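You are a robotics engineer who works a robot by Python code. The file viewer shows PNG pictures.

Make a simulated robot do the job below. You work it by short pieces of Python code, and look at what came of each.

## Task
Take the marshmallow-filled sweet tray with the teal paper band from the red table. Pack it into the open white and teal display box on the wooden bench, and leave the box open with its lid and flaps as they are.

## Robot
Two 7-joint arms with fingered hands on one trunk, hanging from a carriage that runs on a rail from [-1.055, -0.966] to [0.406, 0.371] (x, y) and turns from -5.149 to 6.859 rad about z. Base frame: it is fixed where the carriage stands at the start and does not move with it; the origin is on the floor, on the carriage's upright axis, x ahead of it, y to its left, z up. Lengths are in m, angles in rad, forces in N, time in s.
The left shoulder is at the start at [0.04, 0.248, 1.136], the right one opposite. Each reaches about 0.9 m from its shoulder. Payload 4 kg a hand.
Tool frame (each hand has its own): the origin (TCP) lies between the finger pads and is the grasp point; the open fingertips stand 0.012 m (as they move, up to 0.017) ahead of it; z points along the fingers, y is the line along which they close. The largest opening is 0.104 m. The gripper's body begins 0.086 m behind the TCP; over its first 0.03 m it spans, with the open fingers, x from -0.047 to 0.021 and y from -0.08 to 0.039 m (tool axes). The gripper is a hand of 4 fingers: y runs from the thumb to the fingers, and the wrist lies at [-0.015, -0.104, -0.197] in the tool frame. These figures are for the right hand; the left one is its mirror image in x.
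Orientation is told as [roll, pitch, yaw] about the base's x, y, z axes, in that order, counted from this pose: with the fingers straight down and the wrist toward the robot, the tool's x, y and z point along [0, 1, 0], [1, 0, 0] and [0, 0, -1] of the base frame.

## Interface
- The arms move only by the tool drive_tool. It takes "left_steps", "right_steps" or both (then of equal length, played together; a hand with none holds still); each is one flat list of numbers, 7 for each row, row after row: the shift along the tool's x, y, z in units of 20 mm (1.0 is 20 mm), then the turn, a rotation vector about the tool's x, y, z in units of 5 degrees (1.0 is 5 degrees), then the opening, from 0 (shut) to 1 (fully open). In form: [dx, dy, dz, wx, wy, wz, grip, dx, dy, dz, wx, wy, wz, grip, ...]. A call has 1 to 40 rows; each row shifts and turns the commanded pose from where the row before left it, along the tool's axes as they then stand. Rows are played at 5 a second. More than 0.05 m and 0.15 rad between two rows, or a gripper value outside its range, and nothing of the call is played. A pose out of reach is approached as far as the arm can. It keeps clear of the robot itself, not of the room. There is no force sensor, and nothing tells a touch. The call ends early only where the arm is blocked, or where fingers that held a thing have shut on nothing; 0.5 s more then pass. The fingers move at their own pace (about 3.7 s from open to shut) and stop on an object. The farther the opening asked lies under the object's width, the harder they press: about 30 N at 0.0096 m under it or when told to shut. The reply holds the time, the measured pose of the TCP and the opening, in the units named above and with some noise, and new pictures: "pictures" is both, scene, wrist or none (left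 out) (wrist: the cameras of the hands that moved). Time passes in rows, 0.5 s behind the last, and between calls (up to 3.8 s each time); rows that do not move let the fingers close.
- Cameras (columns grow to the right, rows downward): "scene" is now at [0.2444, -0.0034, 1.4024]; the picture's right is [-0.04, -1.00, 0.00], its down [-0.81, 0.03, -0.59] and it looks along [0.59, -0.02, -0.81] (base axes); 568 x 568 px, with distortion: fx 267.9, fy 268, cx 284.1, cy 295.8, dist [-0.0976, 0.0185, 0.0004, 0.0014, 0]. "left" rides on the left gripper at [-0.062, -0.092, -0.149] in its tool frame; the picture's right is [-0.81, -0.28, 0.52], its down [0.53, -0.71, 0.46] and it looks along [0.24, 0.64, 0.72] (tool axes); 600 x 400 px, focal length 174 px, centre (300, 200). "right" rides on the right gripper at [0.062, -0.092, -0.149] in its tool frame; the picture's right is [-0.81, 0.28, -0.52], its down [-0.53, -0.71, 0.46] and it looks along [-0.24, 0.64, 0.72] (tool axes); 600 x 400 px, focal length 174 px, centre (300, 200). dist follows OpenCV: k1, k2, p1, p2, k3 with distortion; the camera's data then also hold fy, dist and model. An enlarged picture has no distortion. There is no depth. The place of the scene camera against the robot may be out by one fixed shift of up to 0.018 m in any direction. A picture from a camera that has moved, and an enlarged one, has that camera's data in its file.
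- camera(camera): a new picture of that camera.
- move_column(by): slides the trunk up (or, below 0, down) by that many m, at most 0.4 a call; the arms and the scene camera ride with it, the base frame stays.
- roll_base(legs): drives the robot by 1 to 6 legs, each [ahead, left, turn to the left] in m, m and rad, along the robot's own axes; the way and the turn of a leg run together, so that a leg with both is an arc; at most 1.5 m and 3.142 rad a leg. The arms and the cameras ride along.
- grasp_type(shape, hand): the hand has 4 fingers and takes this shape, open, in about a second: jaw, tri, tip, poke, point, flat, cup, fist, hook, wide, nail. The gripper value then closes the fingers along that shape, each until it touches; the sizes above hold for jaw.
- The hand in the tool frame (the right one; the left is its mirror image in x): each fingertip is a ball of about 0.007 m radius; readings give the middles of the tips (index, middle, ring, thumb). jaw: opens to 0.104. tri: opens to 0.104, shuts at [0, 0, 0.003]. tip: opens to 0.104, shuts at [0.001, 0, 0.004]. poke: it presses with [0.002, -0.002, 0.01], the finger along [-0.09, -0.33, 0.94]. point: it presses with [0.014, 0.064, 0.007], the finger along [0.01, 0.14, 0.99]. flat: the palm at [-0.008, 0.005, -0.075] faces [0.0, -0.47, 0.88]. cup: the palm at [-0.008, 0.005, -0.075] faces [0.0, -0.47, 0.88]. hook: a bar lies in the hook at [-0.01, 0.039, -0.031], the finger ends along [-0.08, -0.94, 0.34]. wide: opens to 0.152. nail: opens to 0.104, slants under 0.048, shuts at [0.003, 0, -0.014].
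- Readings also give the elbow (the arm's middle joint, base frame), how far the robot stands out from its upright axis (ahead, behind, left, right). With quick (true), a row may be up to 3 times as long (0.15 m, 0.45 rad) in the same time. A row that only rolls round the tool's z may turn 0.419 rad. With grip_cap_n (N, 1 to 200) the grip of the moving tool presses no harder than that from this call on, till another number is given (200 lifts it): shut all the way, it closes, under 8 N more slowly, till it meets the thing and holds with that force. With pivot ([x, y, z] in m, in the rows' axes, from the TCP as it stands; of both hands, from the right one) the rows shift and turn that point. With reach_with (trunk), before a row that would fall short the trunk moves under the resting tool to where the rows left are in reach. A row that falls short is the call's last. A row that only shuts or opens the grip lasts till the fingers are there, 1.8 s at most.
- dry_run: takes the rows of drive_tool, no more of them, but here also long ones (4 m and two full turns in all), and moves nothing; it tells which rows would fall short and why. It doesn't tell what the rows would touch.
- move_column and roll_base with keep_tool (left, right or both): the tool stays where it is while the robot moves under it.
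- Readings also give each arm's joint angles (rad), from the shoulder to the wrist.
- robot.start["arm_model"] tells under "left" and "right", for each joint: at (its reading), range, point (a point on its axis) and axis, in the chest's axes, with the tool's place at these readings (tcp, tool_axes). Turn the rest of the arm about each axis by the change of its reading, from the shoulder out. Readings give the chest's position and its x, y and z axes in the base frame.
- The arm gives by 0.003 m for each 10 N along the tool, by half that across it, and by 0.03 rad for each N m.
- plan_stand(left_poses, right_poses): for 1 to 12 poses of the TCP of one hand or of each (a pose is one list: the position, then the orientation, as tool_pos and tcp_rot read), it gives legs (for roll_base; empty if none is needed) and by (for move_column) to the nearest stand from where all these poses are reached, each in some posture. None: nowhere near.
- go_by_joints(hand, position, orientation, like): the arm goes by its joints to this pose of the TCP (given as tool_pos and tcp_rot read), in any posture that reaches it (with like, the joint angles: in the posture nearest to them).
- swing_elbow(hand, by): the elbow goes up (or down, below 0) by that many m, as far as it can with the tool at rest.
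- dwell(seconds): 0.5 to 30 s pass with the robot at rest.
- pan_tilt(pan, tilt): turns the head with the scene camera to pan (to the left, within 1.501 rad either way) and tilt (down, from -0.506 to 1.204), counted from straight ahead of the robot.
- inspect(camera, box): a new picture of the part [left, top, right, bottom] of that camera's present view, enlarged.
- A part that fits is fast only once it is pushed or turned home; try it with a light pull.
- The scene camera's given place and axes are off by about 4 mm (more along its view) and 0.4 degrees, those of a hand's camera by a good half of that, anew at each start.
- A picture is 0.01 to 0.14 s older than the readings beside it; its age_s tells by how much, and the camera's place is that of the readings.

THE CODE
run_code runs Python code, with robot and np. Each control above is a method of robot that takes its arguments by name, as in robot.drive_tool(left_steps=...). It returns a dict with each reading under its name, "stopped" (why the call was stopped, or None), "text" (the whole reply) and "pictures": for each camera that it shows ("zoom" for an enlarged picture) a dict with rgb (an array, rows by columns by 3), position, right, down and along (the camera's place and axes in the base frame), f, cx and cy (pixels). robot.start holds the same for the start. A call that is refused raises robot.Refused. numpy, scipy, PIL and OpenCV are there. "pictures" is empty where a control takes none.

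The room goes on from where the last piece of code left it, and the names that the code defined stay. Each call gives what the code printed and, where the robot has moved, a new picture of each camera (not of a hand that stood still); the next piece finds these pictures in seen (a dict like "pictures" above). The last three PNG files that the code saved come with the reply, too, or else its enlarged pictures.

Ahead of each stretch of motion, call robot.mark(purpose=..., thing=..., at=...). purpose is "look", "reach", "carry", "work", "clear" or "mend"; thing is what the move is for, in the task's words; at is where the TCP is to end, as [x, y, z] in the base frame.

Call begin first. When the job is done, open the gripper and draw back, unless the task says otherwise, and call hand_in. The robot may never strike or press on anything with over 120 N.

Request:
begin()

```text
The code runs in /workdir/runs/start0.
time_s: 0.0
left_tool_pos: [0.4166, 0.2526, 0.9442]
left_tcp_rot: [-0.001, 0.0, 0.001]
left_grip_width: 0.1039
left_shape: jaw
left_fingertips: [[-0.0064, 0.0588, 0.0028], [0.0111, 0.059, 0.0039], [0.0282, 0.0599, 0.0004], [0.0005, -0.0584, 0.0023]]
left_joint angles: [0.236, 0.426, -0.031, 2.499, 0.415, -2.009, 0.394]
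left_elbow: [0.1357, 0.381, 0.8568]
right_tool_pos: [0.5795, -0.1944, 0.9358]
right_tcp_rot: [-0.001, 0.0, -0.001]
right_grip_width: 0.1036
right_shape: jaw
right_fingertips: [[0.0066, 0.058, 0.0036], [-0.0112, 0.0588, 0.004], [-0.0287, 0.0595, 0.0], [0.0006, -0.0587, 0.0016]]
right_joint angles: [0.614, 0.283, -0.295, 1.923, 0.269, -1.801, 0.377]
right_elbow: [0.2463, -0.329, 0.8939]
trunk travel left (down, up): [-0.258, 0.505]
robot x, y, heading: [0.0007, 0.0006, 0.004]
stands out: [0.657, 0.094, 0.451, 0.398]
chest position: [0.0002, -0.0008, 1.1359]
chest axes: [[1.0, 0.0, 0.0], [0.0, 1.0, 0.0], [0.0, 0.0, 1.0]]
head pan, tilt: [-0.04, 0.942]
at 0 s; pictures: scene, right, left
```

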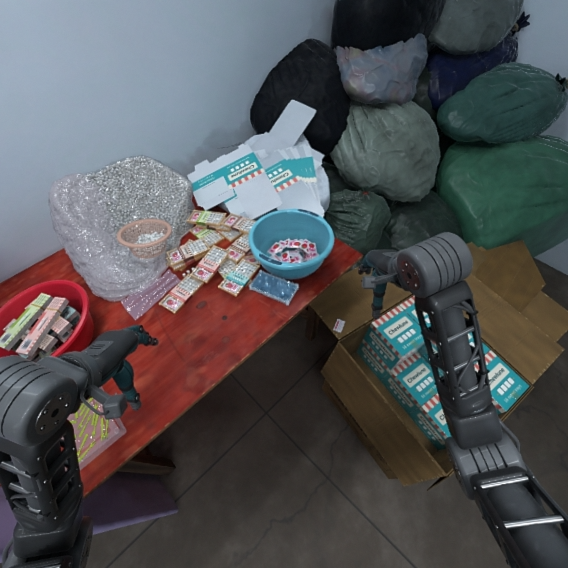

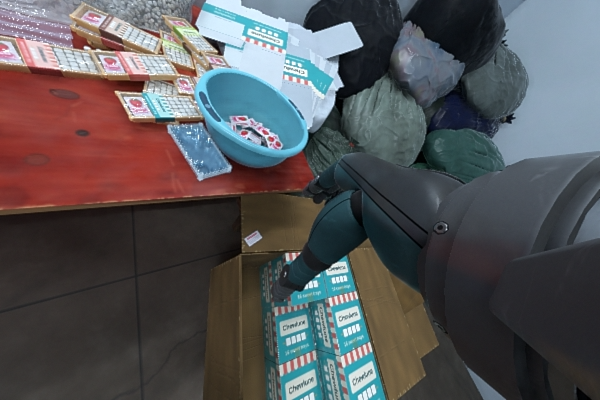

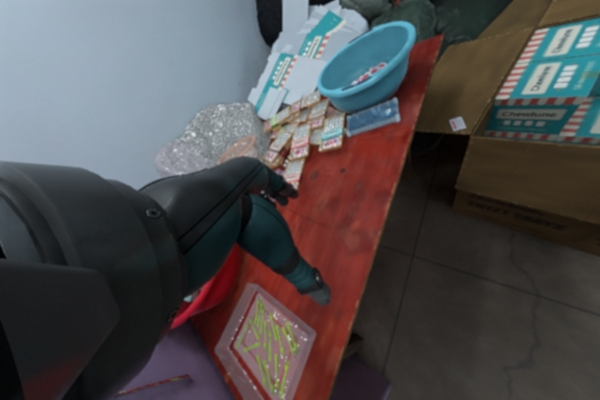

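```python
print(robot.start.keys())
print(robot.start['text'])
print(robot.start['arm_model'])
for k,v in robot.start['pictures'].items():
    print(k,{a:b for a,b in v.items() if a!='rgb'})
r=robot.inspect(camera='scene',box=[150,190,310,350])
z=r['pictures']['zoom'];print({a:b for a,b in z.items() if a!='rgb'},z['rgb'].shape)
r2=robot.inspect(camera='right',box=[90,50,240,150])
z2=r2['pictures']['zoom'];print({a:b for a,b in z2.items() if a!='rgb'},z2['rgb'].shape)
```

```text
dict_keys(['stopped', 'text', 'time_s', 'left_tool_pos', 'left_tcp_rot', 'left_grip_width', 'left_shape', 'left_fingertips', 'left_joint angles', 'left_elbow', 'right_tool_pos', 'right_tcp_rot', 'right_grip_width', 'right_shape', 'right_fingertips', 'right_joint angles', 'right_elbow', 'trunk travel left (down, up)', 'robot x, y, heading', 'stands out', 'chest position', 'chest axes', 'head pan, tilt', 'pictures', 'arm_model'])
time_s: 0.0
left_tool_pos: [0.4166, 0.2526, 0.9442]
left_tcp_rot: [-0.001, 0.0, 0.001]
left_grip_width: 0.1039
left_shape: jaw
left_fingertips: [[-0.0064, 0.0588, 0.0028], [0.0111, 0.059, 0.0039], [0.0282, 0.0599, 0.0004], [0.0005, -0.0584, 0.0023]]
left_joint angles: [0.236, 0.426, -0.031, 2.499, 0.415, -2.009, 0.394]
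left_elbow: [0.1357, 0.381, 0.8568]
right_tool_pos: [0.5795, -0.1944, 0.9358]
right_tcp_rot: [-0.001, 0.0, -0.001]
right_grip_width: 0.1036
right_shape: jaw
right_fingertips: [[0.0066, 0.058, 0.0036], [-0.0112, 0.0588, 0.004], [-0.0287, 0.0595, 0.0], [0.0006, -0.0587, 0.0016]]
right_joint angles: [0.614, 0.283, -0.295, 1.923, 0.269, -1.801, 0.377]
right_elbow: [0.2463, -0.329, 0.8939]
trunk travel left (down, up): [-0.258, 0.505]
robot x, y, heading: [0.0007, 0.0006, 0.004]
stands out: [0.657, 0.094, 0.451, 0.398]
chest position: [0.0002, -0.0008, 1.1359]
chest axes: [[1.0, 0.0, 0.0], [0.0, 1.0, 0.0], [0.0, 0.0, 1.0]]
head pan, tilt: [-0.04, 0.942]
{'left': {'at': [0.23614, 0.42551, -0.03159, 2.49949, 0.41574, -2.00818, 0.3941], 'range': [[-1.15192, 2.96706], [-0.40143, 2.56563], [-2.56563, 2.56563], [0.03491, 2.51327], [-2.86234, 2.86234], [-2.00713, 2.00713], [-3.00197, 3.00197]], 'point': [[0.04, 0.1765, 0.0], [0.04, 0.2483, 0.0], [0.0607, 0.2884, -0.0862], [0.1391, 0.3813, -0.2805], [0.2135, 0.3491, -0.1967], [0.3123, 0.266, 0.0045], [0.3454, 0.266, -0.0395]], 'axis': [[0.0, -1.0, 0.0], [0.9722, 0.0, 0.234], [-0.2131, -0.4128, 0.8856], [0.0659, -0.9104, -0.4085], [-0.4132, 0.3478, -0.8416], [-0.3066, -0.9234, -0.231], [-0.6018, 0.0, 0.7987]], 'slides': [False, False, False, False, False, False, False], 'tcp': [0.4167, 0.251, -0.1928], 'tool_axes': [[-0.0001, 1.0, -0.0001], [1.0, 0.0001, 0.0], [0.0, -0.0001, -1.0]]}, 'right': {'at': [0.61488, 0.28257, -0.29479, 1.92318, 0.26808, -1.80066, 0.37629], 'range': [[-1.15192, 2.96706], [-0.40143, 2.56563], [-2.56563, 2.56563], [0.03491, 2.51327], [-2.86234, 2.86234], [-2.00713, 2.00713], [-3.00197, 3.00197]], 'point': [[0.04, -0.1765, 0.0], [0.04, -0.2483, 0.0], [0.0939, -0.2754, -0.0763], [0.2452, -0.3302, -0.2396], [0.3359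, -0.295, -0.1753], [0.4761, -0.2094, -0.0016], [0.5092, -0.2094, -0.0456]], 'axis': [[0.0, -1.0, 0.0], [-0.8169, 0.0, -0.5768], [0.5539, -0.2788, -0.7845], [0.0834, -0.9189, 0.3855], [0.5863, 0.3581, 0.7267], [0.2938, -0.9299, 0.2211], [0.6015, 0.0001, -0.7988]], 'slides': [False, False, False, False, False, False, False], 'tcp': [0.5805, -0.1944, -0.1989], 'tool_axes': [[-0.0003, 1.0, -0.0001], [1.0, 0.0003, -0.0003], [-0.0003, -0.0001, -1.0]]}}
scene {'position': array([ 0.2444, -0.0034,  1.4024]), 'right': array([-0.0409, -0.9992,  0.    ]), 'down': array([-0.8083,  0.0331, -0.5878]), 'along': array([ 0.5873, -0.024 , -0.809 ]), 'f': 267.9, 'cx': 284.1, 'cy': 295.8, 'fy': 268.0, 'dist': array([-0.0976,  0.0185,  0.0004,  0.0014,  0.    ]), 'model': 'radial', 'age_s': 0.087}
right {'position': array([ 0.4892, -0.1325,  1.0855]), 'right': array([ 0.2746, -0.8104,  0.5176]), 'down': array([-0.7125, -0.533 , -0.4564]), 'along': array([ 0.6458, -0.2434, -0.7238]), 'f': 173.7, 'cx': 300.0, 'cy': 200.0, 'age_s': 0.093}
left {'position': array([0.3237, 0.1888, 1.0913]), 'right': array([-0.2753, -0.8112, -0.5158]), 'down': array([-0.7144,  0.5317, -0.4549]), 'along': array([ 0.6433,  0.2432, -0.726 ]), 'f': 173.7, 'cx': 300.0, 'cy': 200.0, 'age_s': 0.09}
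{'position': array([ 0.2444, -0.0034,  1.4024]), 'right': array([-0.0409, -0.9992,  0.    ]), 'down': array([-0.8083,  0.0331, -0.5878]), 'along': array([ 0.5873, -0.024 , -0.809 ]), 'f': 914.7, 'cx': 478.2, 'cy': 377.0, 'age_s': 0.087} (568, 568, 3)
{'position': array([ 0.4892, -0.1325,  1.0855]), 'right': array([ 0.2746, -0.8104,  0.5176]), 'down': array([-0.7125, -0.533 , -0.4564]), 'along': array([ 0.6458, -0.2434, -0.7238]), 'f': 694.8, 'cx': 840.0, 'cy': 600.0, 'age_s': 0.093} (400, 600, 3)
at 0 s; pictures: 002_zoom.png, 003_zoom.png
```

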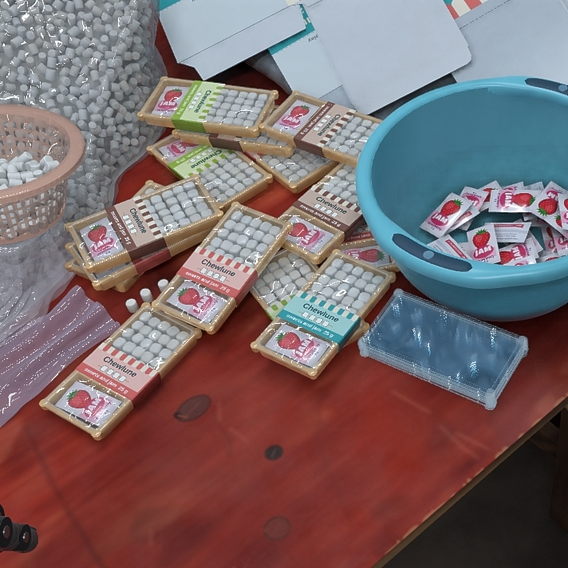

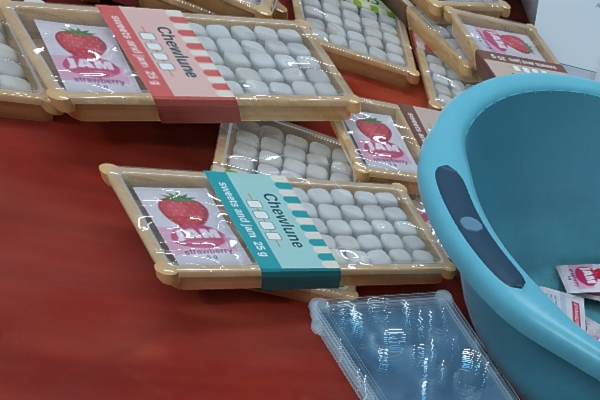

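```python
S0=robot.start['pictures']
Z_scene0=z; Z_right0=z2
r=robot.inspect(camera='scene',box=[205,240,275,310]); Z_scene1=r['pictures']['zoom']
r=robot.inspect(camera='left',box=[290,90,390,165]); Z_left0=r['pictures']['zoom']
from PIL import Image
Image.fromarray(Z_scene1['rgb']).save('a.png');Image.fromarray(Z_left0['rgb']).save('b.png')
robot.mark(purpose='look',thing='display box on the wooden bench',at=[0.5795,-0.1944,0.9358])
r=robot.pan_tilt(pan=-1.45,tilt=0.75)
print(r['text'])
S1=r['pictures']['scene']
```

```text
time_s: 1.9
left_tool_pos: [0.4165, 0.2526, 0.9442]
left_tcp_rot: [-0.001, 0.0, 0.001]
left_grip_width: 0.1039
left_shape: jaw
left_fingertips: [[-0.0064, 0.0588, 0.0028], [0.0111, 0.059, 0.0039], [0.0282, 0.0599, 0.0004], [0.0005, -0.0584, 0.0023]]
left_joint angles: [0.236, 0.426, -0.031, 2.499, 0.415, -2.009, 0.394]
left_elbow: [0.1357, 0.381, 0.8568]
right_tool_pos: [0.5795, -0.1944, 0.9358]
right_tcp_rot: [-0.001, 0.0, -0.001]
right_grip_width: 0.1036
right_shape: jaw
right_fingertips: [[0.0066, 0.058, 0.0036], [-0.0112, 0.0588, 0.004], [-0.0287, 0.0595, 0.0], [0.0006, -0.0587, 0.0016]]
right_joint angles: [0.614, 0.283, -0.295, 1.923, 0.269, -1.801, 0.377]
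right_elbow: [0.2463, -0.329, 0.8939]
trunk travel left (down, up): [-0.258, 0.505]
robot x, y, heading: [0.0007, 0.0006, 0.004]
stands out: [0.657, 0.094, 0.451, 0.398]
chest position: [0.0002, -0.0008, 1.1359]
chest axes: [[1.0, 0.0, 0.0], [0.0, 1.0, 0.0], [0.0, 0.0, 1.0]]
head pan, tilt: [-1.447, 0.749]
at 2 s; pictures: scene, a.png, b.png
```

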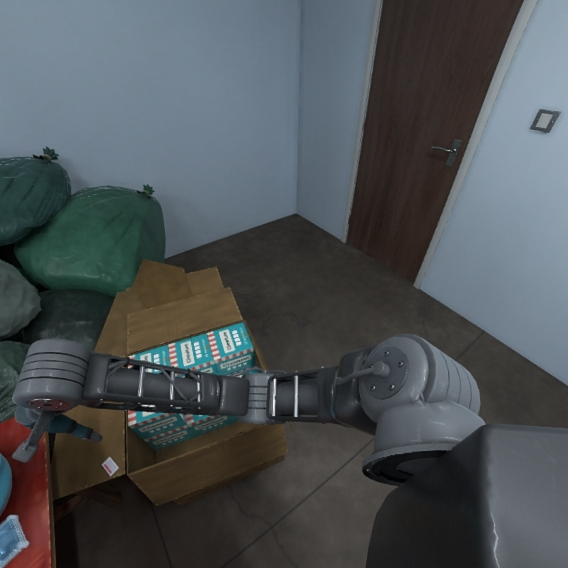

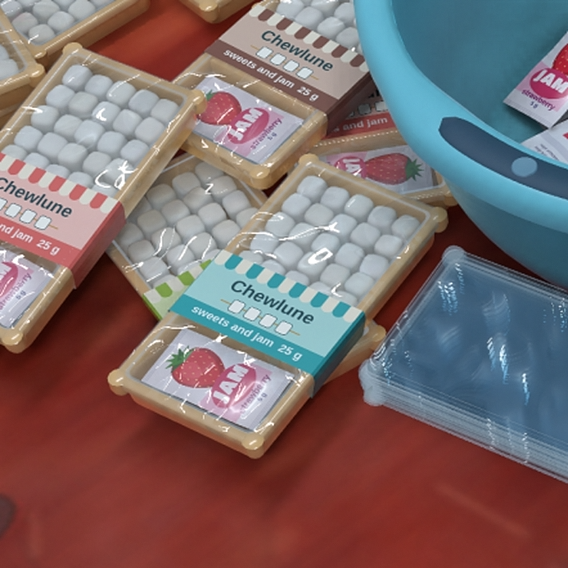

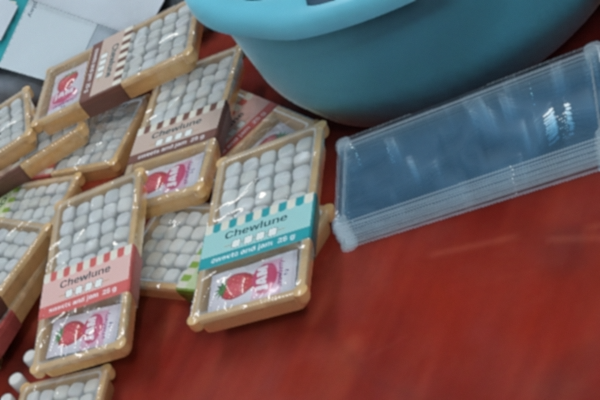

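```python
r=robot.pan_tilt(pan=1.5,tilt=0.75)
print(r['text'])
S2=r['pictures']['scene']
print({a:b for a,b in S2.items() if a!='rgb'})
```

```text
time_s: 4.9
left_tool_pos: [0.4166, 0.2526, 0.9442]
left_tcp_rot: [-0.001, 0.0, 0.001]
left_grip_width: 0.1039
left_shape: jaw
left_fingertips: [[-0.0064, 0.0588, 0.0028], [0.0111, 0.059, 0.0039], [0.0282, 0.0599, 0.0004], [0.0005, -0.0584, 0.0023]]
left_joint angles: [0.236, 0.426, -0.031, 2.499, 0.415, -2.009, 0.394]
left_elbow: [0.1357, 0.381, 0.8568]
right_tool_pos: [0.5795, -0.1944, 0.9358]
right_tcp_rot: [-0.001, 0.0, -0.001]
right_grip_width: 0.1036
right_shape: jaw
right_fingertips: [[0.0066, 0.058, 0.0036], [-0.0112, 0.0588, 0.004], [-0.0287, 0.0595, 0.0], [0.0006, -0.0587, 0.0016]]
right_joint angles: [0.614, 0.283, -0.295, 1.923, 0.269, -1.801, 0.377]
right_elbow: [0.2463, -0.329, 0.8939]
trunk travel left (down, up): [-0.258, 0.505]
robot x, y, heading: [0.0007, 0.0006, 0.004]
stands out: [0.657, 0.094, 0.451, 0.398]
chest position: [0.0002, -0.0008, 1.1359]
chest axes: [[1.0, 0.0, 0.0], [0.0, 1.0, 0.0], [0.0, 0.0, 1.0]]
head pan, tilt: [1.501, 0.749]
{'position': array([0.1668, 0.0968, 1.4199]), 'right': array([ 0.9975, -0.07  ,  0.    ]), 'down': array([-0.0477, -0.6794, -0.7322]), 'along': array([ 0.0513,  0.7304, -0.6811]), 'f': 267.9, 'cx': 284.1, 'cy': 295.8, 'fy': 268.0, 'dist': array([-0.0976,  0.0185,  0.0004,  0.0014,  0.    ]), 'model': 'radial', 'age_s': 0.084}
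at 5 s; pictures: scene
```

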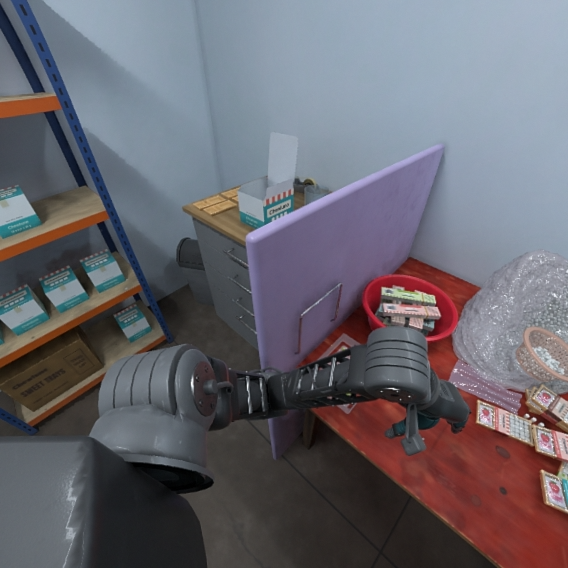

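```python
import cv2
def ray(c,u,v):
    if 'dist' in c and c.get('dist') is not None:
        K=np.array([[c['f'],0,c['cx']],[0,c.get('fy',c['f']),c['cy']],[0,0,1.]])
        p=cv2.undistortPointsIter(np.array([[[u,v]]],float),K,np.array(c['dist'],float),None,None,(cv2.TERM_CRITERIA_COUNT|cv2.TERM_CRITERIA_EPS,100,1e-9))[0,0]
    else:
        p=[(u-c['cx'])/c['f'],(v-c['cy'])/c['f']]
    d=p[0]*np.array(c['right'])+p[1]*np.array(c['down'])+np.array(c['along'])
    return np.array(c['position']),d/np.linalg.norm(d)
def onz(c,u,v,z):
    o,d=ray(c,u,v);return o+d*(z-o[2])/d[2]
def tri(obs):
    A=np.zeros((3,3));b=np.zeros(3);R=[]
    for c,u,v in obs:
        o,d=ray(c,u,v);M=np.eye(3)-np.outer(d,d);A+=M;b+=M@o;R.append((o,M))
    p=np.linalg.solve(A,b)
    return p,[round(float(np.linalg.norm(M@(p-o))),4) for o,M in R]
def proj(c,p):
    q=np.array(p)-c['position'];x=q@c['right']/(q@c['along']);y=q@c['down']/(q@c['along'])
    if 'dist' in c and c.get('dist') is not None:
        k1,k2,p1,p2,k3=c['dist'];r2=x*x+y*y;s=1+k1*r2+k2*r2*r2
        x,y=x*s+2*p1*x*y+p2*(r2+2*x*x),y*s+p1*(r2+2*y*y)+2*p2*x*y
    return np.array([c['f']*x+c['cx'],c.get('fy',c['f'])*y+c['cy']])
np.set_printoptions(precision=4,suppress=True)
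Zb0=robot.inspect(camera='scene',box=[170,110,350,290])['pictures']['zoom']
Zb1=robot.inspect(camera='scene',box=[215,125,325,235])['pictures']['zoom']
Zb2=robot.inspect(camera='scene',box=[468,420,568,520])['pictures']['zoom']
```

```text
at 5 s; pictures: 010_zoom.png, 011_zoom.png, 012_zoom.png
```

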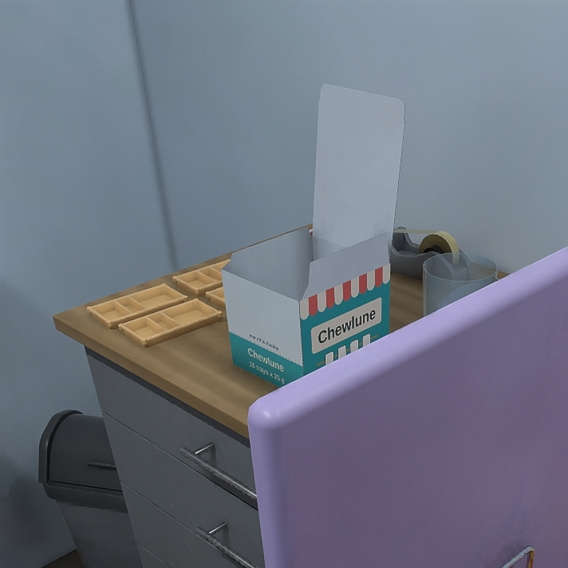

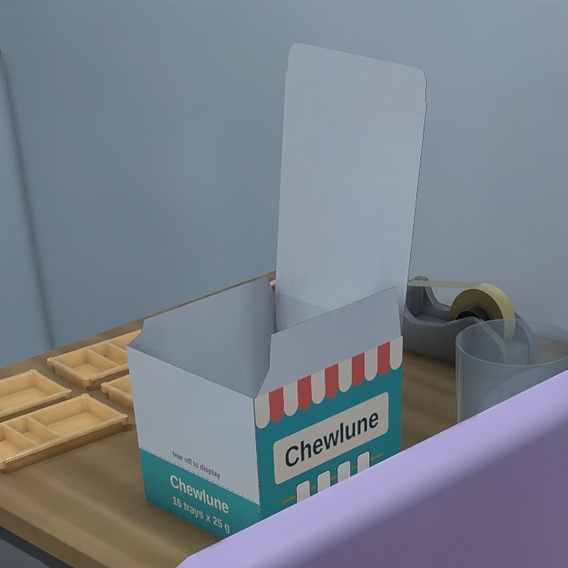

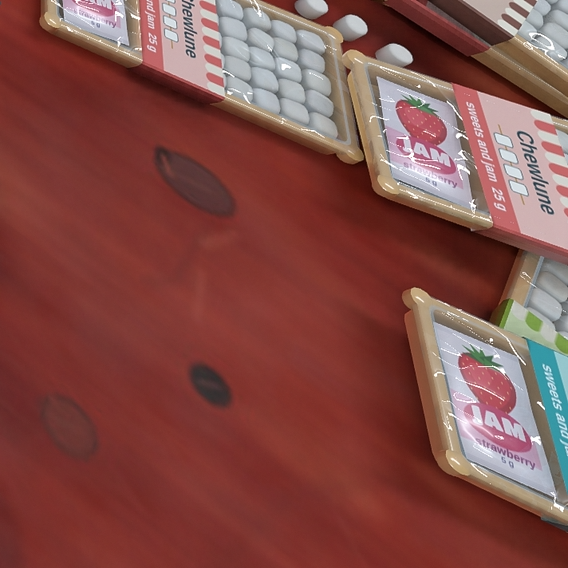

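```python
pts={'NL':[(Z_scene1,117,378),(Z_right0,107,170),(Z_left0,194,321),(Zb2,416,298)],
'NR':[(Z_scene1,254,443),(Z_right0,167,271),(Z_left0,303,291),(Zb2,458,464)],
'FR':[(Z_scene1,440,215),(Z_right0,449,268),(Z_left0,322,125)],
'FL':[(Z_scene1,308,160),(Z_right0,399,188),(Z_left0,221,160)]}
T={}
for k,o in pts.items():
    T[k],e=tri(o);print(k,T[k],e, tri(o[1:3]), tri(o[0:2]))
print(np.linalg.norm(T['NL']-T['NR']),np.linalg.norm(T['FL']-T['FR']),np.linalg.norm(T['NL']-T['FL']),np.linalg.norm(T['NR']-T['FR']))
# knots on table
print(tri([(Z_scene0,273,452),(S0['right'],82,133),(Zb2,210,385)]))
print(tri([(Z_scene0,192,408),(S0['right'],64,94),(Zb2,194,181)]))
print('corner',tri([(S0['scene'],362,255),(S0['left'],443,36)]))
```

```text
NL [0.7611 0.1836 0.7486] [0.0054, 0.0041, 0.0074, 0.0052] (array([0.7593, 0.188 , 0.7458]), [0.0034, 0.0034]) (array([0.7493, 0.1739, 0.7646]), [0.0008, 0.0008])
NR [0.729  0.1282 0.748 ] [0.0048, 0.0041, 0.0074, 0.0059] (array([0.727 , 0.1322, 0.7453]), [0.0035, 0.0035]) (array([0.7177, 0.1203, 0.7643]), [0.0002, 0.0002])
FR [0.8411 0.0608 0.7462] [0.0069, 0.0049, 0.0051] (array([0.8385, 0.064 , 0.7462]), [0.0035, 0.0035]) (array([0.8211, 0.0529, 0.7699]), [0.0018, 0.0018])
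FL [0.8743 0.1163 0.747 ] [0.0066, 0.0043, 0.0046] (array([0.8725, 0.1195, 0.7466]), [0.0029, 0.0029]) (array([0.8564, 0.1074, 0.7667]), [0.0018, 0.0018])
0.06401696969985056 0.06476561736853544 0.1316213201986401 0.13079850399371276
(array([0.6613, 0.1583, 0.7302]), [0.0026, 0.001, 0.003])
(array([0.7105, 0.2347, 0.7299]), [0.003, 0.0019, 0.0041])
corner (array([ 0.9295, -0.3219,  0.6943]), [0.0035, 0.0035])
at 5 s; pictures: none, as the robot has not moved
```

```python
U=np.array([1.461,1.337,0]);U/=np.linalg.norm(U);V=np.array([-U[1],U[0],0])
def uv(p): return np.array([p@U,p@V,p[2]])
print('divider foot',uv(onz(S2,276,458,0)))
foot=onz(S2,276,458,0)
for zz in (1.05,1.1,1.15,1.2):
    print(zz,uv(onz(S2,250,237,zz)),uv(onz(S2,442,146,zz)))
for zz in (0.8,0.85,0.9,0.95):
    a=[onz(Zb0,*p,zz) for p in [(119,326),(143,343),(221,313),(194,299)]]
    print(zz,[round(np.linalg.norm(a[i]-a[(i+1)%4]),3) for i in range(4)], 'bench corner',uv(onz(Zb0,54,316,zz-0.015)),uv(onz(Zb0,248,424,zz-0.015)),'box foot',uv(onz(Zb1,146,500,zz-.015)))
print('table edge',uv(onz(S0['scene'],362,255,0.72)),uv(onz(S0['scene'],85,495,0.72)))
Zf=robot.inspect(camera='scene',box=[380,380,480,480])['pictures']['zoom']
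Zt=robot.inspect(camera='scene',box=[175,160,270,255])['pictures']['zoom']
Zd=robot.inspect(camera='scene',box=[170,270,370,470])['pictures']['zoom']
```

```text
divider foot [0.4365 0.2492 0.    ]
1.05 [0.5814 0.458  1.05  ] [2.0872 0.4561 1.05  ]
1.1 [0.5283 0.3905 1.1   ] [1.8305 0.3889 1.1   ]
1.15 [0.4751 0.323  1.15  ] [1.5739 0.3216 1.15  ]
1.2 [0.422  0.2555 1.2   ] [1.3172 0.2544 1.2   ]
0.8 [np.float64(0.087), np.float64(0.169), np.float64(0.086), np.float64(0.164)] bench corner [0.8221 1.3536 0.785 ] [0.8241 0.8006 0.785 ] box foot [0.9322 0.9662 0.785 ]
0.85 [np.float64(0.08), np.float64(0.156), np.float64(0.079), np.float64(0.151)] bench corner [0.7722 1.2438 0.835 ] [0.774  0.7343 0.835 ] box foot [0.8737 0.8869 0.835 ]
0.9 [np.float64(0.073), np.float64(0.142), np.float64(0.072), np.float64(0.137)] bench corner [0.7223 1.1339 0.885 ] [0.724 0.668 0.885] box foot [0.8151 0.8075 0.885 ]
0.95 [np.float64(0.066), np.float64(0.128), np.float64(0.065), np.float64(0.124)] bench corner [0.6723 1.0241 0.935 ] [0.6739 0.6017 0.935 ] box foot [0.7565 0.7282 0.935 ]
table edge [ 0.4615 -0.8418  0.72  ] [0.4558 0.1722 0.72  ]
at 5 s; pictures: 013_zoom.png, 014_zoom.png, 015_zoom.png
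```

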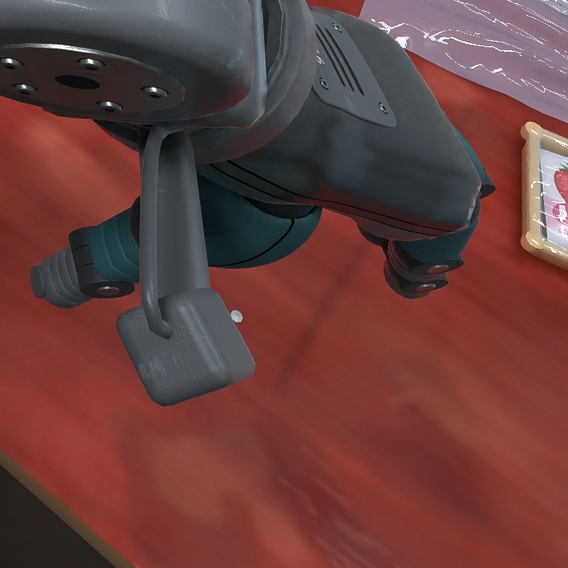

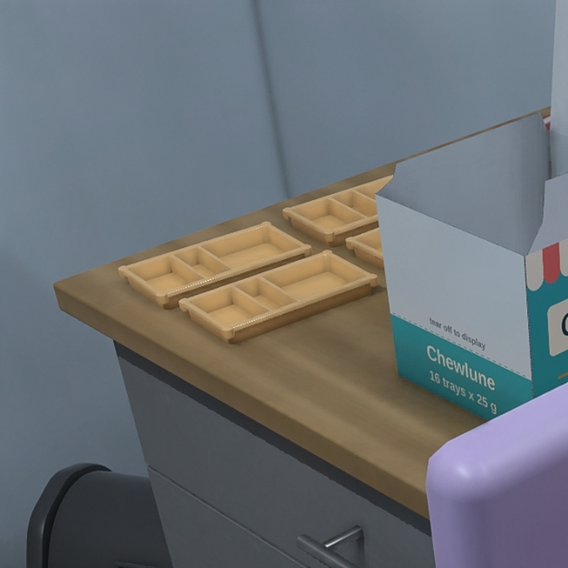

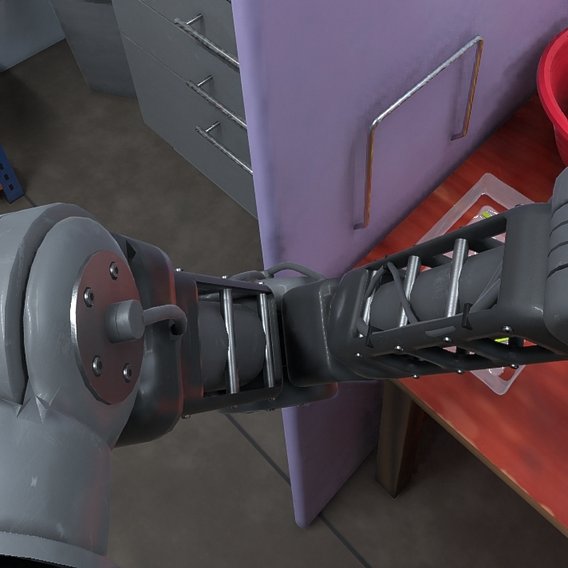

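```python
def vert(c,u,v,xy):
    o,d=ray(c,u,v);t=((np.array(xy[:2])-o[:2])@d[:2])/(d[:2]@d[:2]);return o+t*d
for zz in (0.90,0.915,0.93):
    a=[onz(Zt,*p,zz) for p in [(184,302),(227,333),(373,277),(326,253)]]
    print(zz,[round(np.linalg.norm(a[i]-a[(i+1)%4]),4) for i in range(4)])
for zb in (0.89,0.9,0.91):
    f=onz(Zb1,146,500,zb);t=vert(Zb1,128,347,f);print('zb',zb,uv(f),uv(t))
    c=[onz(Zb1,*p,t[2]) for p in [(128,347),(254,398),(402,336),(275,293)]]
    print([uv(x) for x in c],[round(np.linalg.norm(c[i]-c[(i+1)%4]),4) for i in range(4)])
    print('lid',uv(vert(Zb1,424,70,c[2])),'flap',uv(vert(Zb1,397,286,c[2])))
Zb3=robot.inspect(camera='scene',box=[230,165,305,240])['pictures']['zoom']
```

```text
0.9 [np.float64(0.0695), np.float64(0.139), np.float64(0.0647), np.float64(0.1338)]
0.915 [np.float64(0.0675), np.float64(0.135), np.float64(0.0628), np.float64(0.1299)]
0.93 [np.float64(0.0655), np.float64(0.131), np.float64(0.061), np.float64(0.1261)]
zb 0.89 [0.8092 0.7996 0.89  ] [0.8095 0.7994 1.0218]
[array([0.8095, 0.7994, 1.0218]), array([0.812 , 0.6556, 1.0218]), array([0.9767, 0.6566, 1.0218]), array([0.9733, 0.8013, 1.0218])] [np.float64(0.1438), np.float64(0.1647), np.float64(0.1447), np.float64(0.1638)]
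lid [0.984  0.6482 1.2089] flap [0.9734 0.6603 1.0608]
zb 0.9 [0.7975 0.7837 0.9   ] [0.7978 0.7835 1.0293]
[array([0.7978, 0.7835, 1.0293]), array([0.8002, 0.6425, 1.0293]), array([0.9618, 0.6435, 1.0293]), array([0.9585, 0.7854, 1.0293])] [np.float64(0.1411), np.float64(0.1616), np.float64(0.142), np.float64(0.1608)]
lid [0.9689 0.6352 1.2129] flap [0.9586 0.647  1.0676]
zb 0.91 [0.7858 0.7679 0.91  ] [0.7861 0.7677 1.0368]
[array([0.7861, 0.7677, 1.0368]), array([0.7884, 0.6293, 1.0368]), array([0.9469, 0.6303, 1.0368]), array([0.9437, 0.7695, 1.0368])] [np.float64(0.1384), np.float64(0.1585), np.float64(0.1393), np.float64(0.1577)]
lid [0.9539 0.6222 1.2168] flap [0.9438 0.6338 1.0743]
at 5 s; pictures: 016_zoom.png
```

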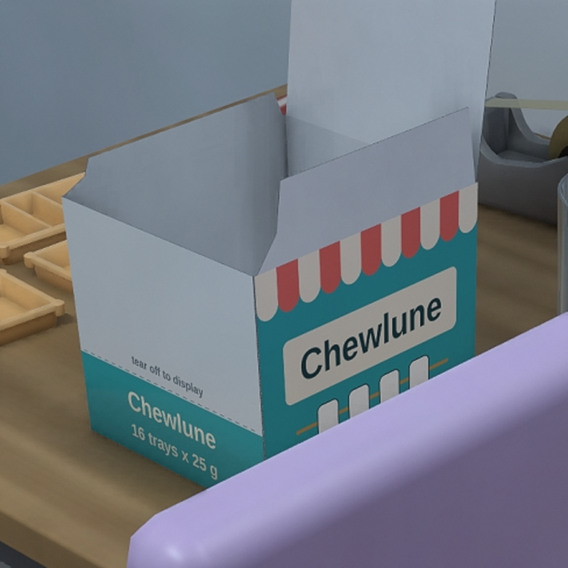

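```python
sc=S0['scene']
Image.fromarray(sc['rgb'][400:568,0:250]).resize((1000,672),Image.BICUBIC).save('a.png')
print('foot S0',uv(onz(sc,178,512,0)),uv(onz(sc,176,498,0)))
print('foot Zd',uv(onz(Zd,296,524,0)),uv(onz(Zd,309,526,0)),uv(onz(Zd,375,455,0)))
print('foot left cam',uv(onz(S0['left'],391,383,0)),uv(onz(S0['left'],355,357,0)))
for zz in (1.18,1.19,1.2,1.21): print(zz,[uv(onz(Zb0,*p,zz)) for p in [(250,408),(275,425),(560,252),(565,285)]])
print('table back',uv(onz(S2,410,258,.72)),uv(onz(S2,478,287,.72)),uv(onz(sc,2,285,.72)),uv(onz(sc,60,252,.72)))
print('table left',uv(onz(S2,400,268,.72)),uv(onz(Zd,360,262,.72)),uv(onz(Zd,535,100,.72)))
print('shelf foot',uv(onz(S2,172,342,0)),uv(onz(S2,35,432,0)))
print('cabinet foot',uv(onz(Zd,144,122,0)),uv(onz(Zd,255,218,0)))
print('left elbow',uv(np.array(robot.start['left_elbow'])))
from scipy.spatial.transform import Rotation as Rot
R0=np.array([[0,1,0],[1,0,0],[0,0,-1.]]).T
def Rof(rpy): return Rot.from_euler('xyz',rpy).as_matrix()@R0
def rpyof(R): return Rot.from_matrix(R@R0.T).as_euler('xyz')
st=robot.start
Rl=Rof(st['left_tcp_rot']);pl=np.array(st['left_tool_pos'])
for t in st['left_fingertips']: print(proj(Zf,pl+Rl@np.array(t)))
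print('cam',proj(Zf,S0['left']['position']),'tcp',proj(Zf,pl))
print(robot.plan_stand(left_poses=[[0.785,0.135,0.745,0,0,1.03],[0.785,0.135,0.9,0,0,1.03]])['text'])
pb=0.865*U+0.70*V
yb=np.arctan2(V[1],V[0]);print(yb,pb)
print(robot.plan_stand(left_poses=[[pb[0],pb[1],0.93,0,0.38,yb],[pb[0],pb[1],1.15,0,0.38,yb]])['text'])
print(robot.plan_stand(right_poses=[[pb[0],pb[1],0.93,0,0.38,yb],[pb[0],pb[1],1.15,0,0.38,yb]])['text'])
print(Rof([0,0.38,0])@np.array([0,-0.104,-0.197]))
```

```text
foot S0 [0.4105 0.2448 0.    ] [0.4598 0.2217 0.    ]
foot Zd [0.4262 0.2561 0.    ] [0.4395 0.2377 0.    ] [ 0.6047  0.2297 -0.    ]
foot left cam [0.4168 0.2538 0.    ] [0.5753 0.2606 0.    ]
1.18 [array([0.441 , 0.2896, 1.18  ]), array([0.4385, 0.2649, 1.18  ]), array([0.7771, 0.2944, 1.18  ]), array([0.7226, 0.2544, 1.18  ])]
1.19 [array([0.4304, 0.2758, 1.19  ]), array([0.4281, 0.2521, 1.19  ]), array([0.7526, 0.2804, 1.19  ]), array([0.7003, 0.2421, 1.19  ])]
1.2 [array([0.4199, 0.262 , 1.2   ]), array([0.4177, 0.2394, 1.2   ]), array([0.728 , 0.2664, 1.2   ]), array([0.678 , 0.2298, 1.2   ])]
1.21 [array([0.4094, 0.2482, 1.21  ]), array([0.4072, 0.2266, 1.21  ]), array([0.7035, 0.2525, 1.21  ]), array([0.6558, 0.2175, 1.21  ])]
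table back [1.3232 0.2309 0.72  ] [ 1.3318 -0.0735  0.72  ] [1.2877 0.1765 0.72  ] [ 1.2951 -0.0459  0.72  ]
table left [1.216  0.2307 0.72  ] [0.5341 0.235  0.72  ] [0.889  0.2294 0.72  ]
shelf foot [0.4504 1.2417 0.    ] [-0.4126  1.2445  0.    ]
cabinet foot [0.8118 1.2267 0.    ] [0.8074 0.7793 0.    ]
left elbow [0.3573 0.1895 0.8568]
[384.3951 260.7331]
[356.3348 209.8024]
[337.6181 157.2681]
[ 46.0529 264.64  ]
cam [178.4585 327.7632] tcp [213.6687 250.8743]
legs: [[0.0675, 0.0618, 0.0], [0.0, 0.0, -0.524]]
by: -0.1
2.3119061000370986 [0.1656 1.1004 0.    ]
legs: [[0.3938, 0.3607, 0.0]]
by: 0.1
legs: None
by: None
[-0.0235  0.      0.2215]
at 5 s; pictures: scene, a.png
```

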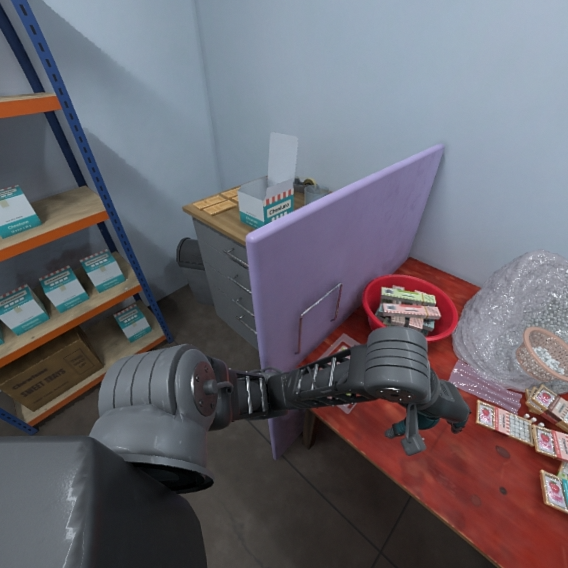

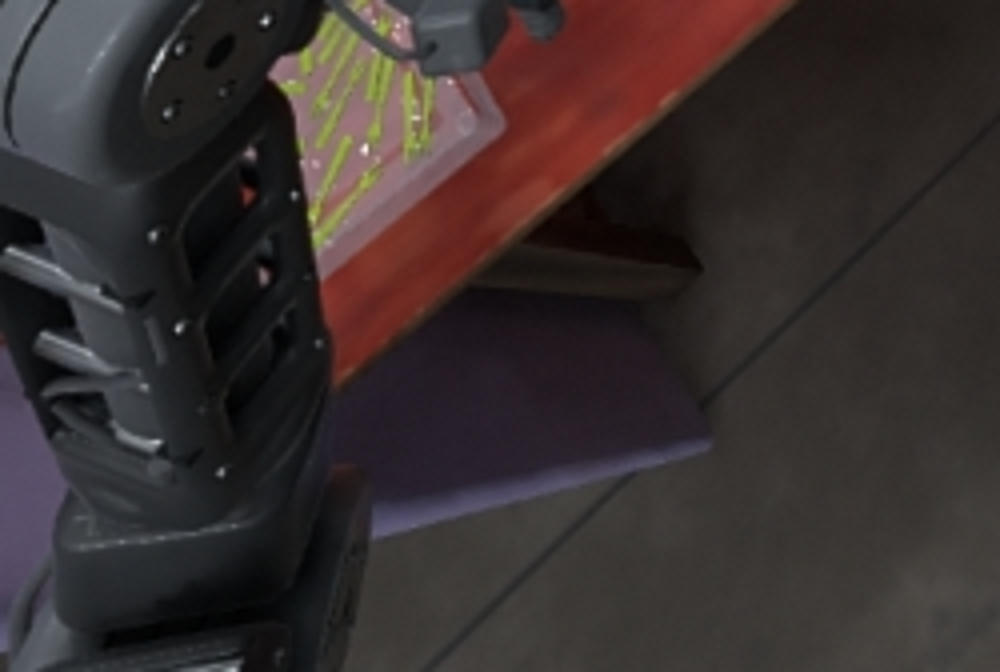

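```python
def ortho(c,centre,ea,eb,z,half=0.1,n=800,grid=True):
    s=np.linspace(-half,half,n);A,B=np.meshgrid(s,-s)
    P=np.array([centre[0],centre[1],z])+A[...,None]*ea+B[...,None]*eb
    uvp=proj(c,P.reshape(-1,3))
    im=cv2.remap(np.ascontiguousarray(c['rgb']),uvp[0].reshape(n,n).astype(np.float32),uvp[1].reshape(n,n).astype(np.float32),cv2.INTER_CUBIC)
    if grid:
        for g in np.arange(-half,half+1e-6,0.02):
            k=int(round((g+half)/(2*half)*(n-1)))
            cv2.line(im,(k,0),(k,n),(255,255,0),1);cv2.line(im,(0,k),(n,k),(255,255,0),1)
            cv2.putText(im,'%d'%round(g*1000),(k+2,12),0,0.4,(255,255,255));cv2.putText(im,'%d'%round(-g*1000),(2,k-2),0,0.4,(255,255,255))
    return im
Th={k:tri(o[1:3])[0] for k,o in pts.items()}
C=sum(Th.values())/4;ea=Th['FL']+Th['FR']-Th['NL']-Th['NR'];ea[2]=0;ea/=np.linalg.norm(ea);eb=np.array([-ea[1],ea[0],0])
print(C,ea,eb,np.degrees(np.arctan2(eb[1],eb[0])))
Cs=sum(onz(*o[0],0.746) for o in pts.values())/4;print(Cs)
Image.fromarray(ortho(Z_scene1,Cs,ea,eb,0.746)).save('a.png')
Image.fromarray(ortho(Z_right0,C,ea,eb,0.746)).save('b.png')
AM=robot.start['arm_model']
def fk(q,side='left'):
    m=AM[side];R=np.eye(3);t=np.zeros(3);P=[]
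    for i in range(7):
        p=np.array(m['point'][i]);a=np.array(m['axis'][i]);a=a/np.linalg.norm(a)
        P.append(R@p+t)
        Ri=Rot.from_rotvec(a*(q[i]-m['at'][i])).as_matrix()
        t=t+R@(p-Ri@p);R=R@Ri
    return R@np.array(m['tcp'])+t,R@np.array(m['tool_axes']).T,P
from scipy.optimize import least_squares
def ik(p,R,q0,side='left',w=0.01):
    rg=np.array(AM[side]['range']);q0=np.clip(q0,rg[:,0]+1e-4,rg[:,1]-1e-4)
    def f(q):
        pp,RR,_=fk(q,side);return np.r_[(pp-p)*5,Rot.from_matrix(RR@R.T).as_rotvec(),w*(q-q0)]
    s=least_squares(f,q0,bounds=(rg[:,0],rg[:,1]));return s.x,np.linalg.norm(s.fun[:6])
def Rz(a): return Rot.from_euler('z',a).as_matrix()
def tochest(p,R,uc,h,zc): return Rz(-h)@(np.array(p)-uc*U-[0,0,zc]),Rz(-h)@R
yg=np.arctan2(eb[1],eb[0]);G=C-0.015*ea
q0=np.array(robot.start['left_joint angles'])
for uc,h in [(0.1,-0.52),(0.15,-0.52),(0.15,-0.7),(0.2,-0.52),(0.2,-0.35),(0.25,-0.52)]:
    for dz in (0.2,0):
        p,R=tochest(G+[0,0,dz],Rof([0,0,yg]),uc,h,1.136);q,e=ik(p,R,q0)
        P=fk(q)[2];el=Rz(h)@P[3]+uc*U+[0,0,1.136]
        print(uc,h,dz,p,q,round(e,4),'elbow',uv(el))
```

```text
[0.7993 0.1259 0.746 ] [ 0.8543 -0.5199  0.    ] [0.5199 0.8543 0.    ] 58.67766871598817
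[0.8053 0.1172 0.746 ]
0.1 -0.52 0.2 [ 0.5856  0.4116 -0.19  ] [ 0.794  -0.0125  0.1689  1.5268 -0.872  -2.0071  0.9154] 0.0004 elbow [ 0.4267 -0.2027  0.9302]
0.1 -0.52 0 [ 0.5856  0.4116 -0.39  ] [ 0.5221  0.2943 -0.186   1.3572 -0.3103 -1.8311  1.481 ] 0.0003 elbow [ 0.4885 -0.1086  0.8805]
0.15 -0.52 0.2 [ 0.5704  0.364  -0.19  ] [ 0.7591 -0.1679  0.1827  1.6119 -1.0323 -2.0071  0.8837] 0.0004 elbow [ 0.4262 -0.2084  0.9241]
0.15 -0.52 0 [ 0.5704  0.364  -0.39  ] [ 0.4788  0.2371 -0.2262  1.4463 -0.3533 -1.9078  1.5216] 0.0003 elbow [ 0.5175 -0.1057  0.8685]
0.15 -0.7 0.2 [ 0.496   0.4602 -0.19  ] [ 0.6935 -0.0942  0.3572  1.7976 -1.098  -2.0071  0.7651] 0.0004 elbow [ 0.4114 -0.2374  0.9052]
0.15 -0.7 0 [ 0.496   0.4602 -0.39  ] [ 0.2885  0.3507 -0.0213  1.6359 -0.3276 -1.9601  1.5127] 0.0002 elbow [ 0.5263 -0.1085  0.8524]
0.2 -0.52 0.2 [ 0.5552  0.3164 -0.19  ] [ 0.7211 -0.3062  0.1654  1.6742 -1.1633 -2.0071  0.8814] 0.0004 elbow [ 0.4296 -0.2079  0.9225]
0.2 -0.52 0 [ 0.5552  0.3164 -0.39  ] [ 0.4468  0.1778 -0.2775  1.5106 -0.3969 -1.9765  1.566 ] 0.0002 elbow [ 0.5457 -0.1049  0.8595]
0.2 -0.35 0.2 [ 0.6007  0.2179 -0.19  ] [ 0.7825 -0.3637  0.0228  1.4778 -1.0661 -2.0071  0.9953] 0.0004 elbow [ 0.4457 -0.183   0.9425]
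0.2 -0.35 0 [ 0.6007  0.2179 -0.39  ] [ 0.5873  0.0383 -0.4184  1.3052 -0.406  -1.9036  1.5763] 0.0003 elbow [ 0.5325 -0.1013  0.8813]
0.25 -0.52 0.2 [ 0.5399  0.2688 -0.19  ] [ 0.6584 -0.4014  0.097   1.7281 -1.2389 -2.0071  0.9122] 0.0336 elbow [ 0.4438 -0.198   0.9176]
0.25 -0.52 0 [ 0.5399  0.2688 -0.39  ] [ 0.4028  0.0485 -0.2683  1.5518 -0.5395 -2.0071  1.5504] 0.0003 elbow [ 0.5529 -0.1072  0.8492]
at 5 s; pictures: a.png, b.png
```

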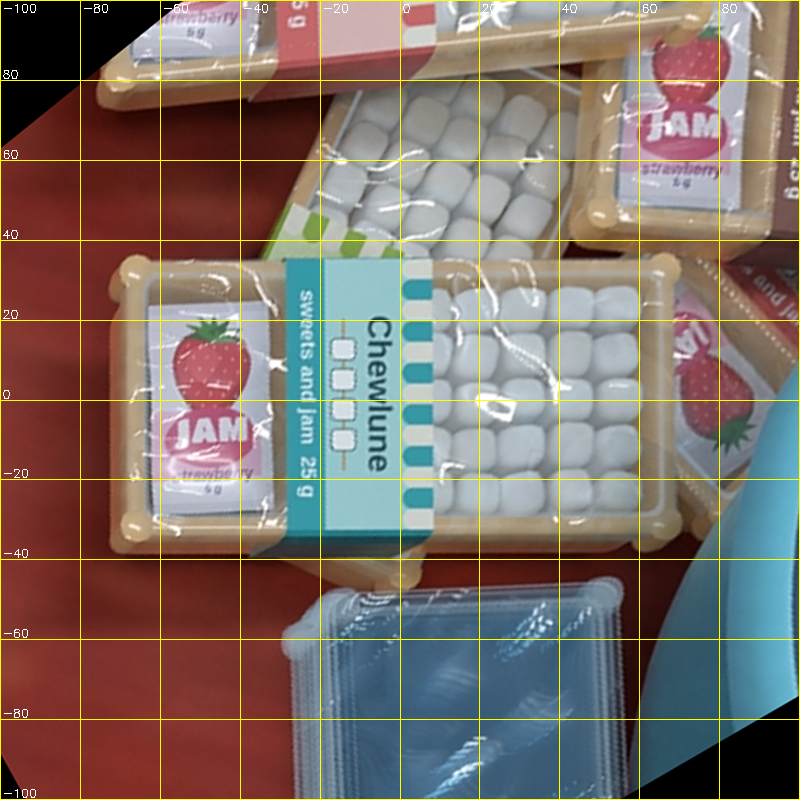

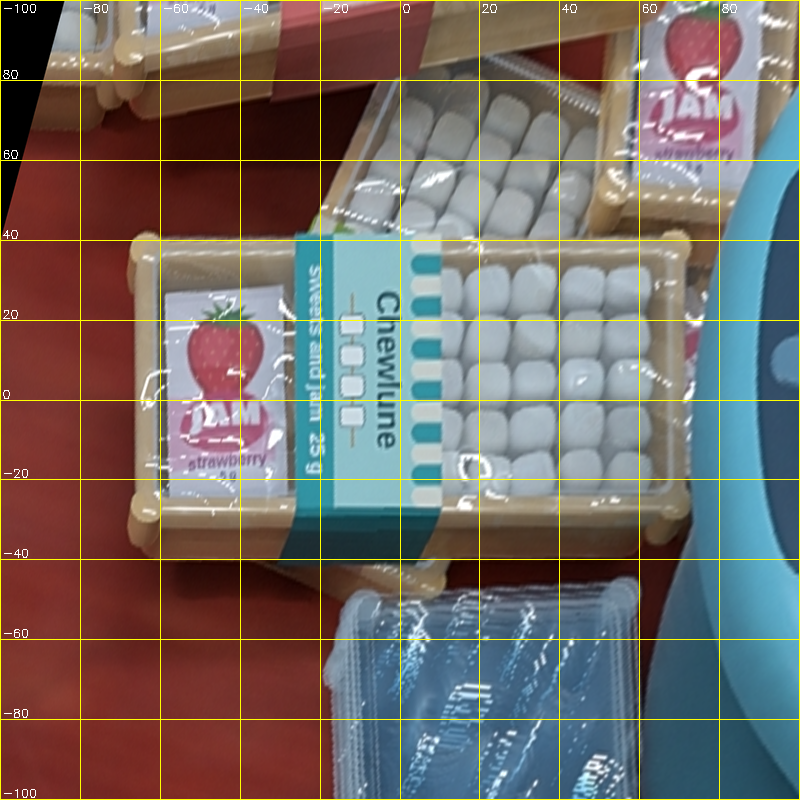

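```python
G=C-0.025*ea
for zc in (1.236,1.28):
  for uc,h in [(0.15,-0.6),(0.2,-0.6),(0.25,-0.6),(0.25,-0.45),(0.3,-0.45),(0.2,-0.75)]:
    for dz in (0.2,0):
        p,R=tochest(G+[0,0,dz],Rof([0,0,yg]),uc,h,zc);q,e=ik(p,R,q0)
        P=fk(q)[2];el=Rz(h)@P[3]+uc*U+[0,0,zc];sh=Rz(h)@P[1]+uc*U+[0,0,zc]
        print(zc,uc,h,dz,p,q.round(2),round(e,4),'elbow',uv(el).round(2),'sh',uv(sh).round(2))
from scipy.spatial.transform import Slerp
def rows_from(poses,grips):
    out=[]
    for (p0,Ra),(p1,Rb),g in zip(poses[:-1],poses[1:],grips):
        out+=list(Ra.T@(p1-p0)/0.02)+list(Rot.from_matrix(Ra.T@Rb).as_rotvec()/np.radians(5))+[g]
    return [float(x) for x in out]
def line(p0,Ra,p1,Rb,n,ease=True):
    s=np.linspace(0,1,n+1)
    if ease: s=0.5*s+0.5*(3*s*s-2*s**3)
    sl=Slerp([0,1],Rot.from_matrix([Ra,Rb]))
    return [(p0+(p1-p0)*t,sl(min(t,1)).as_matrix()) for t in s]
def pose(r): return np.array(r['left_tool_pos']),Rof(r['left_tcp_rot'])
p0,Ra=pose(robot.start)
p,R=tochest(G+[0,0,0.2],Rof([0,0,yg]),0.22,-0.55,1.24)
rows=rows_from(line(p0,Ra,p+[0,0,1.24-0.104],R,14),[0.85]*14)
print(robot.dry_run(left_steps=rows)['text'])
```

```text
1.236 0.15 -0.6 0.2 [ 0.5295  0.4079 -0.29  ] [ 0.49  0.03  0.12  1.7  -0.76 -2.01  1.11] 0.0003 elbow [ 0.45 -0.15  0.96] sh [0.4  0.02 1.24]
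1.236 0.15 -0.6 0 [ 0.5295  0.4079 -0.49  ] [ 0.32  0.26 -0.16  1.36 -0.34 -1.72  1.65] 0.0003 elbow [ 0.51 -0.09  0.95] sh [0.4  0.02 1.24]
1.236 0.2 -0.6 0.2 [ 0.5181  0.3592 -0.29  ] [ 0.46 -0.12  0.1   1.76 -0.91 -2.01  1.09] 0.0003 elbow [ 0.46 -0.16  0.96] sh [0.45 0.02 1.24]
1.236 0.2 -0.6 0 [ 0.5181  0.3592 -0.49  ] [ 0.29  0.21 -0.21  1.42 -0.39 -1.79  1.7 ] 0.0003 elbow [ 0.54 -0.09  0.94] sh [0.45 0.02 1.24]
1.236 0.25 -0.6 0.2 [ 0.5067  0.3105 -0.29  ] [ 0.42 -0.25  0.07  1.8  -1.03 -2.01  1.1 ] 0.0003 elbow [ 0.46 -0.15  0.96] sh [0.5  0.02 1.24]
1.236 0.25 -0.6 0 [ 0.5067  0.3105 -0.49  ] [ 0.27  0.15 -0.27  1.46 -0.43 -1.85  1.75] 0.0003 elbow [ 0.57 -0.08  0.93] sh [0.5  0.02 1.24]
1.236 0.25 -0.45 0.2 [ 0.5474  0.2313 -0.29  ] [ 0.49 -0.28 -0.08  1.64 -0.97 -2.01  1.17] 0.0004 elbow [ 0.47 -0.14  0.98] sh [0.5  0.05 1.24]
1.236 0.25 -0.45 0 [ 0.5474  0.2313 -0.49  ] [ 0.4   0.05 -0.41  1.29 -0.44 -1.8   1.75] 0.0003 elbow [ 0.56 -0.08  0.95] sh [0.5  0.05 1.24]
1.236 0.3 -0.45 0.2 [ 0.5289  0.1849 -0.29  ] [ 0.44 -0.4  -0.12  1.66 -1.09 -2.01  1.2 ] 0.0004 elbow [ 0.48 -0.14  0.98] sh [0.55 0.05 1.24]
1.236 0.3 -0.45 0 [ 0.5289  0.1849 -0.49  ] [ 0.37 -0.01 -0.46  1.31 -0.47 -1.85  1.81] 0.0003 elbow [ 0.58 -0.09  0.94] sh [0.55 0.05 1.24]
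1.236 0.2 -0.75 0.2 [ 0.4586  0.4326 -0.29  ] [ 0.38 -0.09  0.27  1.91 -0.94 -2.01  1.02] 0.0003 elbow [ 0.44 -0.17  0.95] sh [ 0.45 -0.02  1.24]
1.236 0.2 -0.75 0 [ 0.4586  0.4326 -0.49  ] [ 0.13  0.27 -0.04  1.57 -0.37 -1.82  1.7 ] 0.0002 elbow [ 0.54 -0.09  0.93] sh [ 0.45 -0.02  1.24]
1.28 0.15 -0.6 0.2 [ 0.5295  0.4079 -0.334 ] [ 0.42  0.17 -0.    1.66 -0.55 -2.01  1.3 ] 0.0003 elbow [ 0.49 -0.12  1.  ] sh [0.4  0.02 1.28]
1.28 0.15 -0.6 0 [ 0.5295  0.4079 -0.534 ] [ 0.33  0.25 -0.19  1.22 -0.34 -1.61  1.71] 0.0003 elbow [ 0.5  -0.09  0.99] sh [0.4  0.02 1.28]
1.28 0.2 -0.6 0.2 [ 0.5181  0.3592 -0.334 ] [ 0.39 -0.    0.02  1.72 -0.74 -2.01  1.25] 0.0003 elbow [ 0.48 -0.13  0.99] sh [0.45 0.02 1.28]
1.28 0.2 -0.6 0 [ 0.5181  0.3592 -0.534 ] [ 0.3   0.19 -0.23  1.29 -0.38 -1.68  1.76] 0.0003 elbow [ 0.53 -0.09  0.98] sh [0.45 0.02 1.28]
1.28 0.25 -0.6 0.2 [ 0.5067  0.3105 -0.334 ] [ 0.35 -0.14 -0.    1.76 -0.88 -2.01  1.25] 0.0003 elbow [ 0.49 -0.13  0.99] sh [0.5  0.02 1.28]
1.28 0.25 -0.6 0 [ 0.5067  0.3105 -0.534 ] [ 0.27  0.14 -0.29  1.33 -0.42 -1.74  1.82] 0.0003 elbow [ 0.56 -0.09  0.98] sh [0.5  0.02 1.28]
1.28 0.25 -0.45 0.2 [ 0.5474  0.2313 -0.334 ] [ 0.44 -0.16 -0.17  1.6  -0.81 -2.01  1.32] 0.0003 elbow [ 0.5  -0.12  1.  ] sh [0.5  0.05 1.28]
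1.28 0.25 -0.45 0 [ 0.5474  0.2313 -0.534 ] [ 0.41  0.04 -0.42  1.15 -0.43 -1.69  1.82] 0.0004 elbow [ 0.55 -0.09  0.99] sh [0.5  0.05 1.28]
1.28 0.3 -0.45 0.2 [ 0.5289  0.1849 -0.334 ] [ 0.39 -0.29 -0.19  1.62 -0.93 -2.01  1.33] 0.0004 elbow [ 0.51 -0.12  1.01] sh [0.55 0.05 1.28]
1.28 0.3 -0.45 0 [ 0.5289  0.1849 -0.534 ] [ 0.38 -0.02 -0.47  1.18 -0.46 -1.74  1.87] 0.0004 elbow [ 0.58 -0.09  0.99] sh [0.55 0.05 1.28]
1.28 0.2 -0.75 0.2 [ 0.4586  0.4326 -0.334 ] [ 0.29  0.01  0.2   1.86 -0.78 -2.01  1.18] 0.0003 elbow [ 0.47 -0.14  0.98] sh [ 0.45 -0.02  1.28]
1.28 0.2 -0.75 0 [ 0.4586  0.4326 -0.534 ] [ 0.14  0.26 -0.07  1.45 -0.36 -1.71  1.76] 0.0003 elbow [ 0.54 -0.09  0.97] sh [ 0.45 -0.02  1.28]
every row is in reach
left fingertips at the last pose, as now bent (base frame): [[0.536, 0.37, 0.838], [0.519, 0.371, 0.837], [0.502, 0.372, 0.841], [0.53, 0.253, 0.839]]
at 5 s; pictures: scene
```

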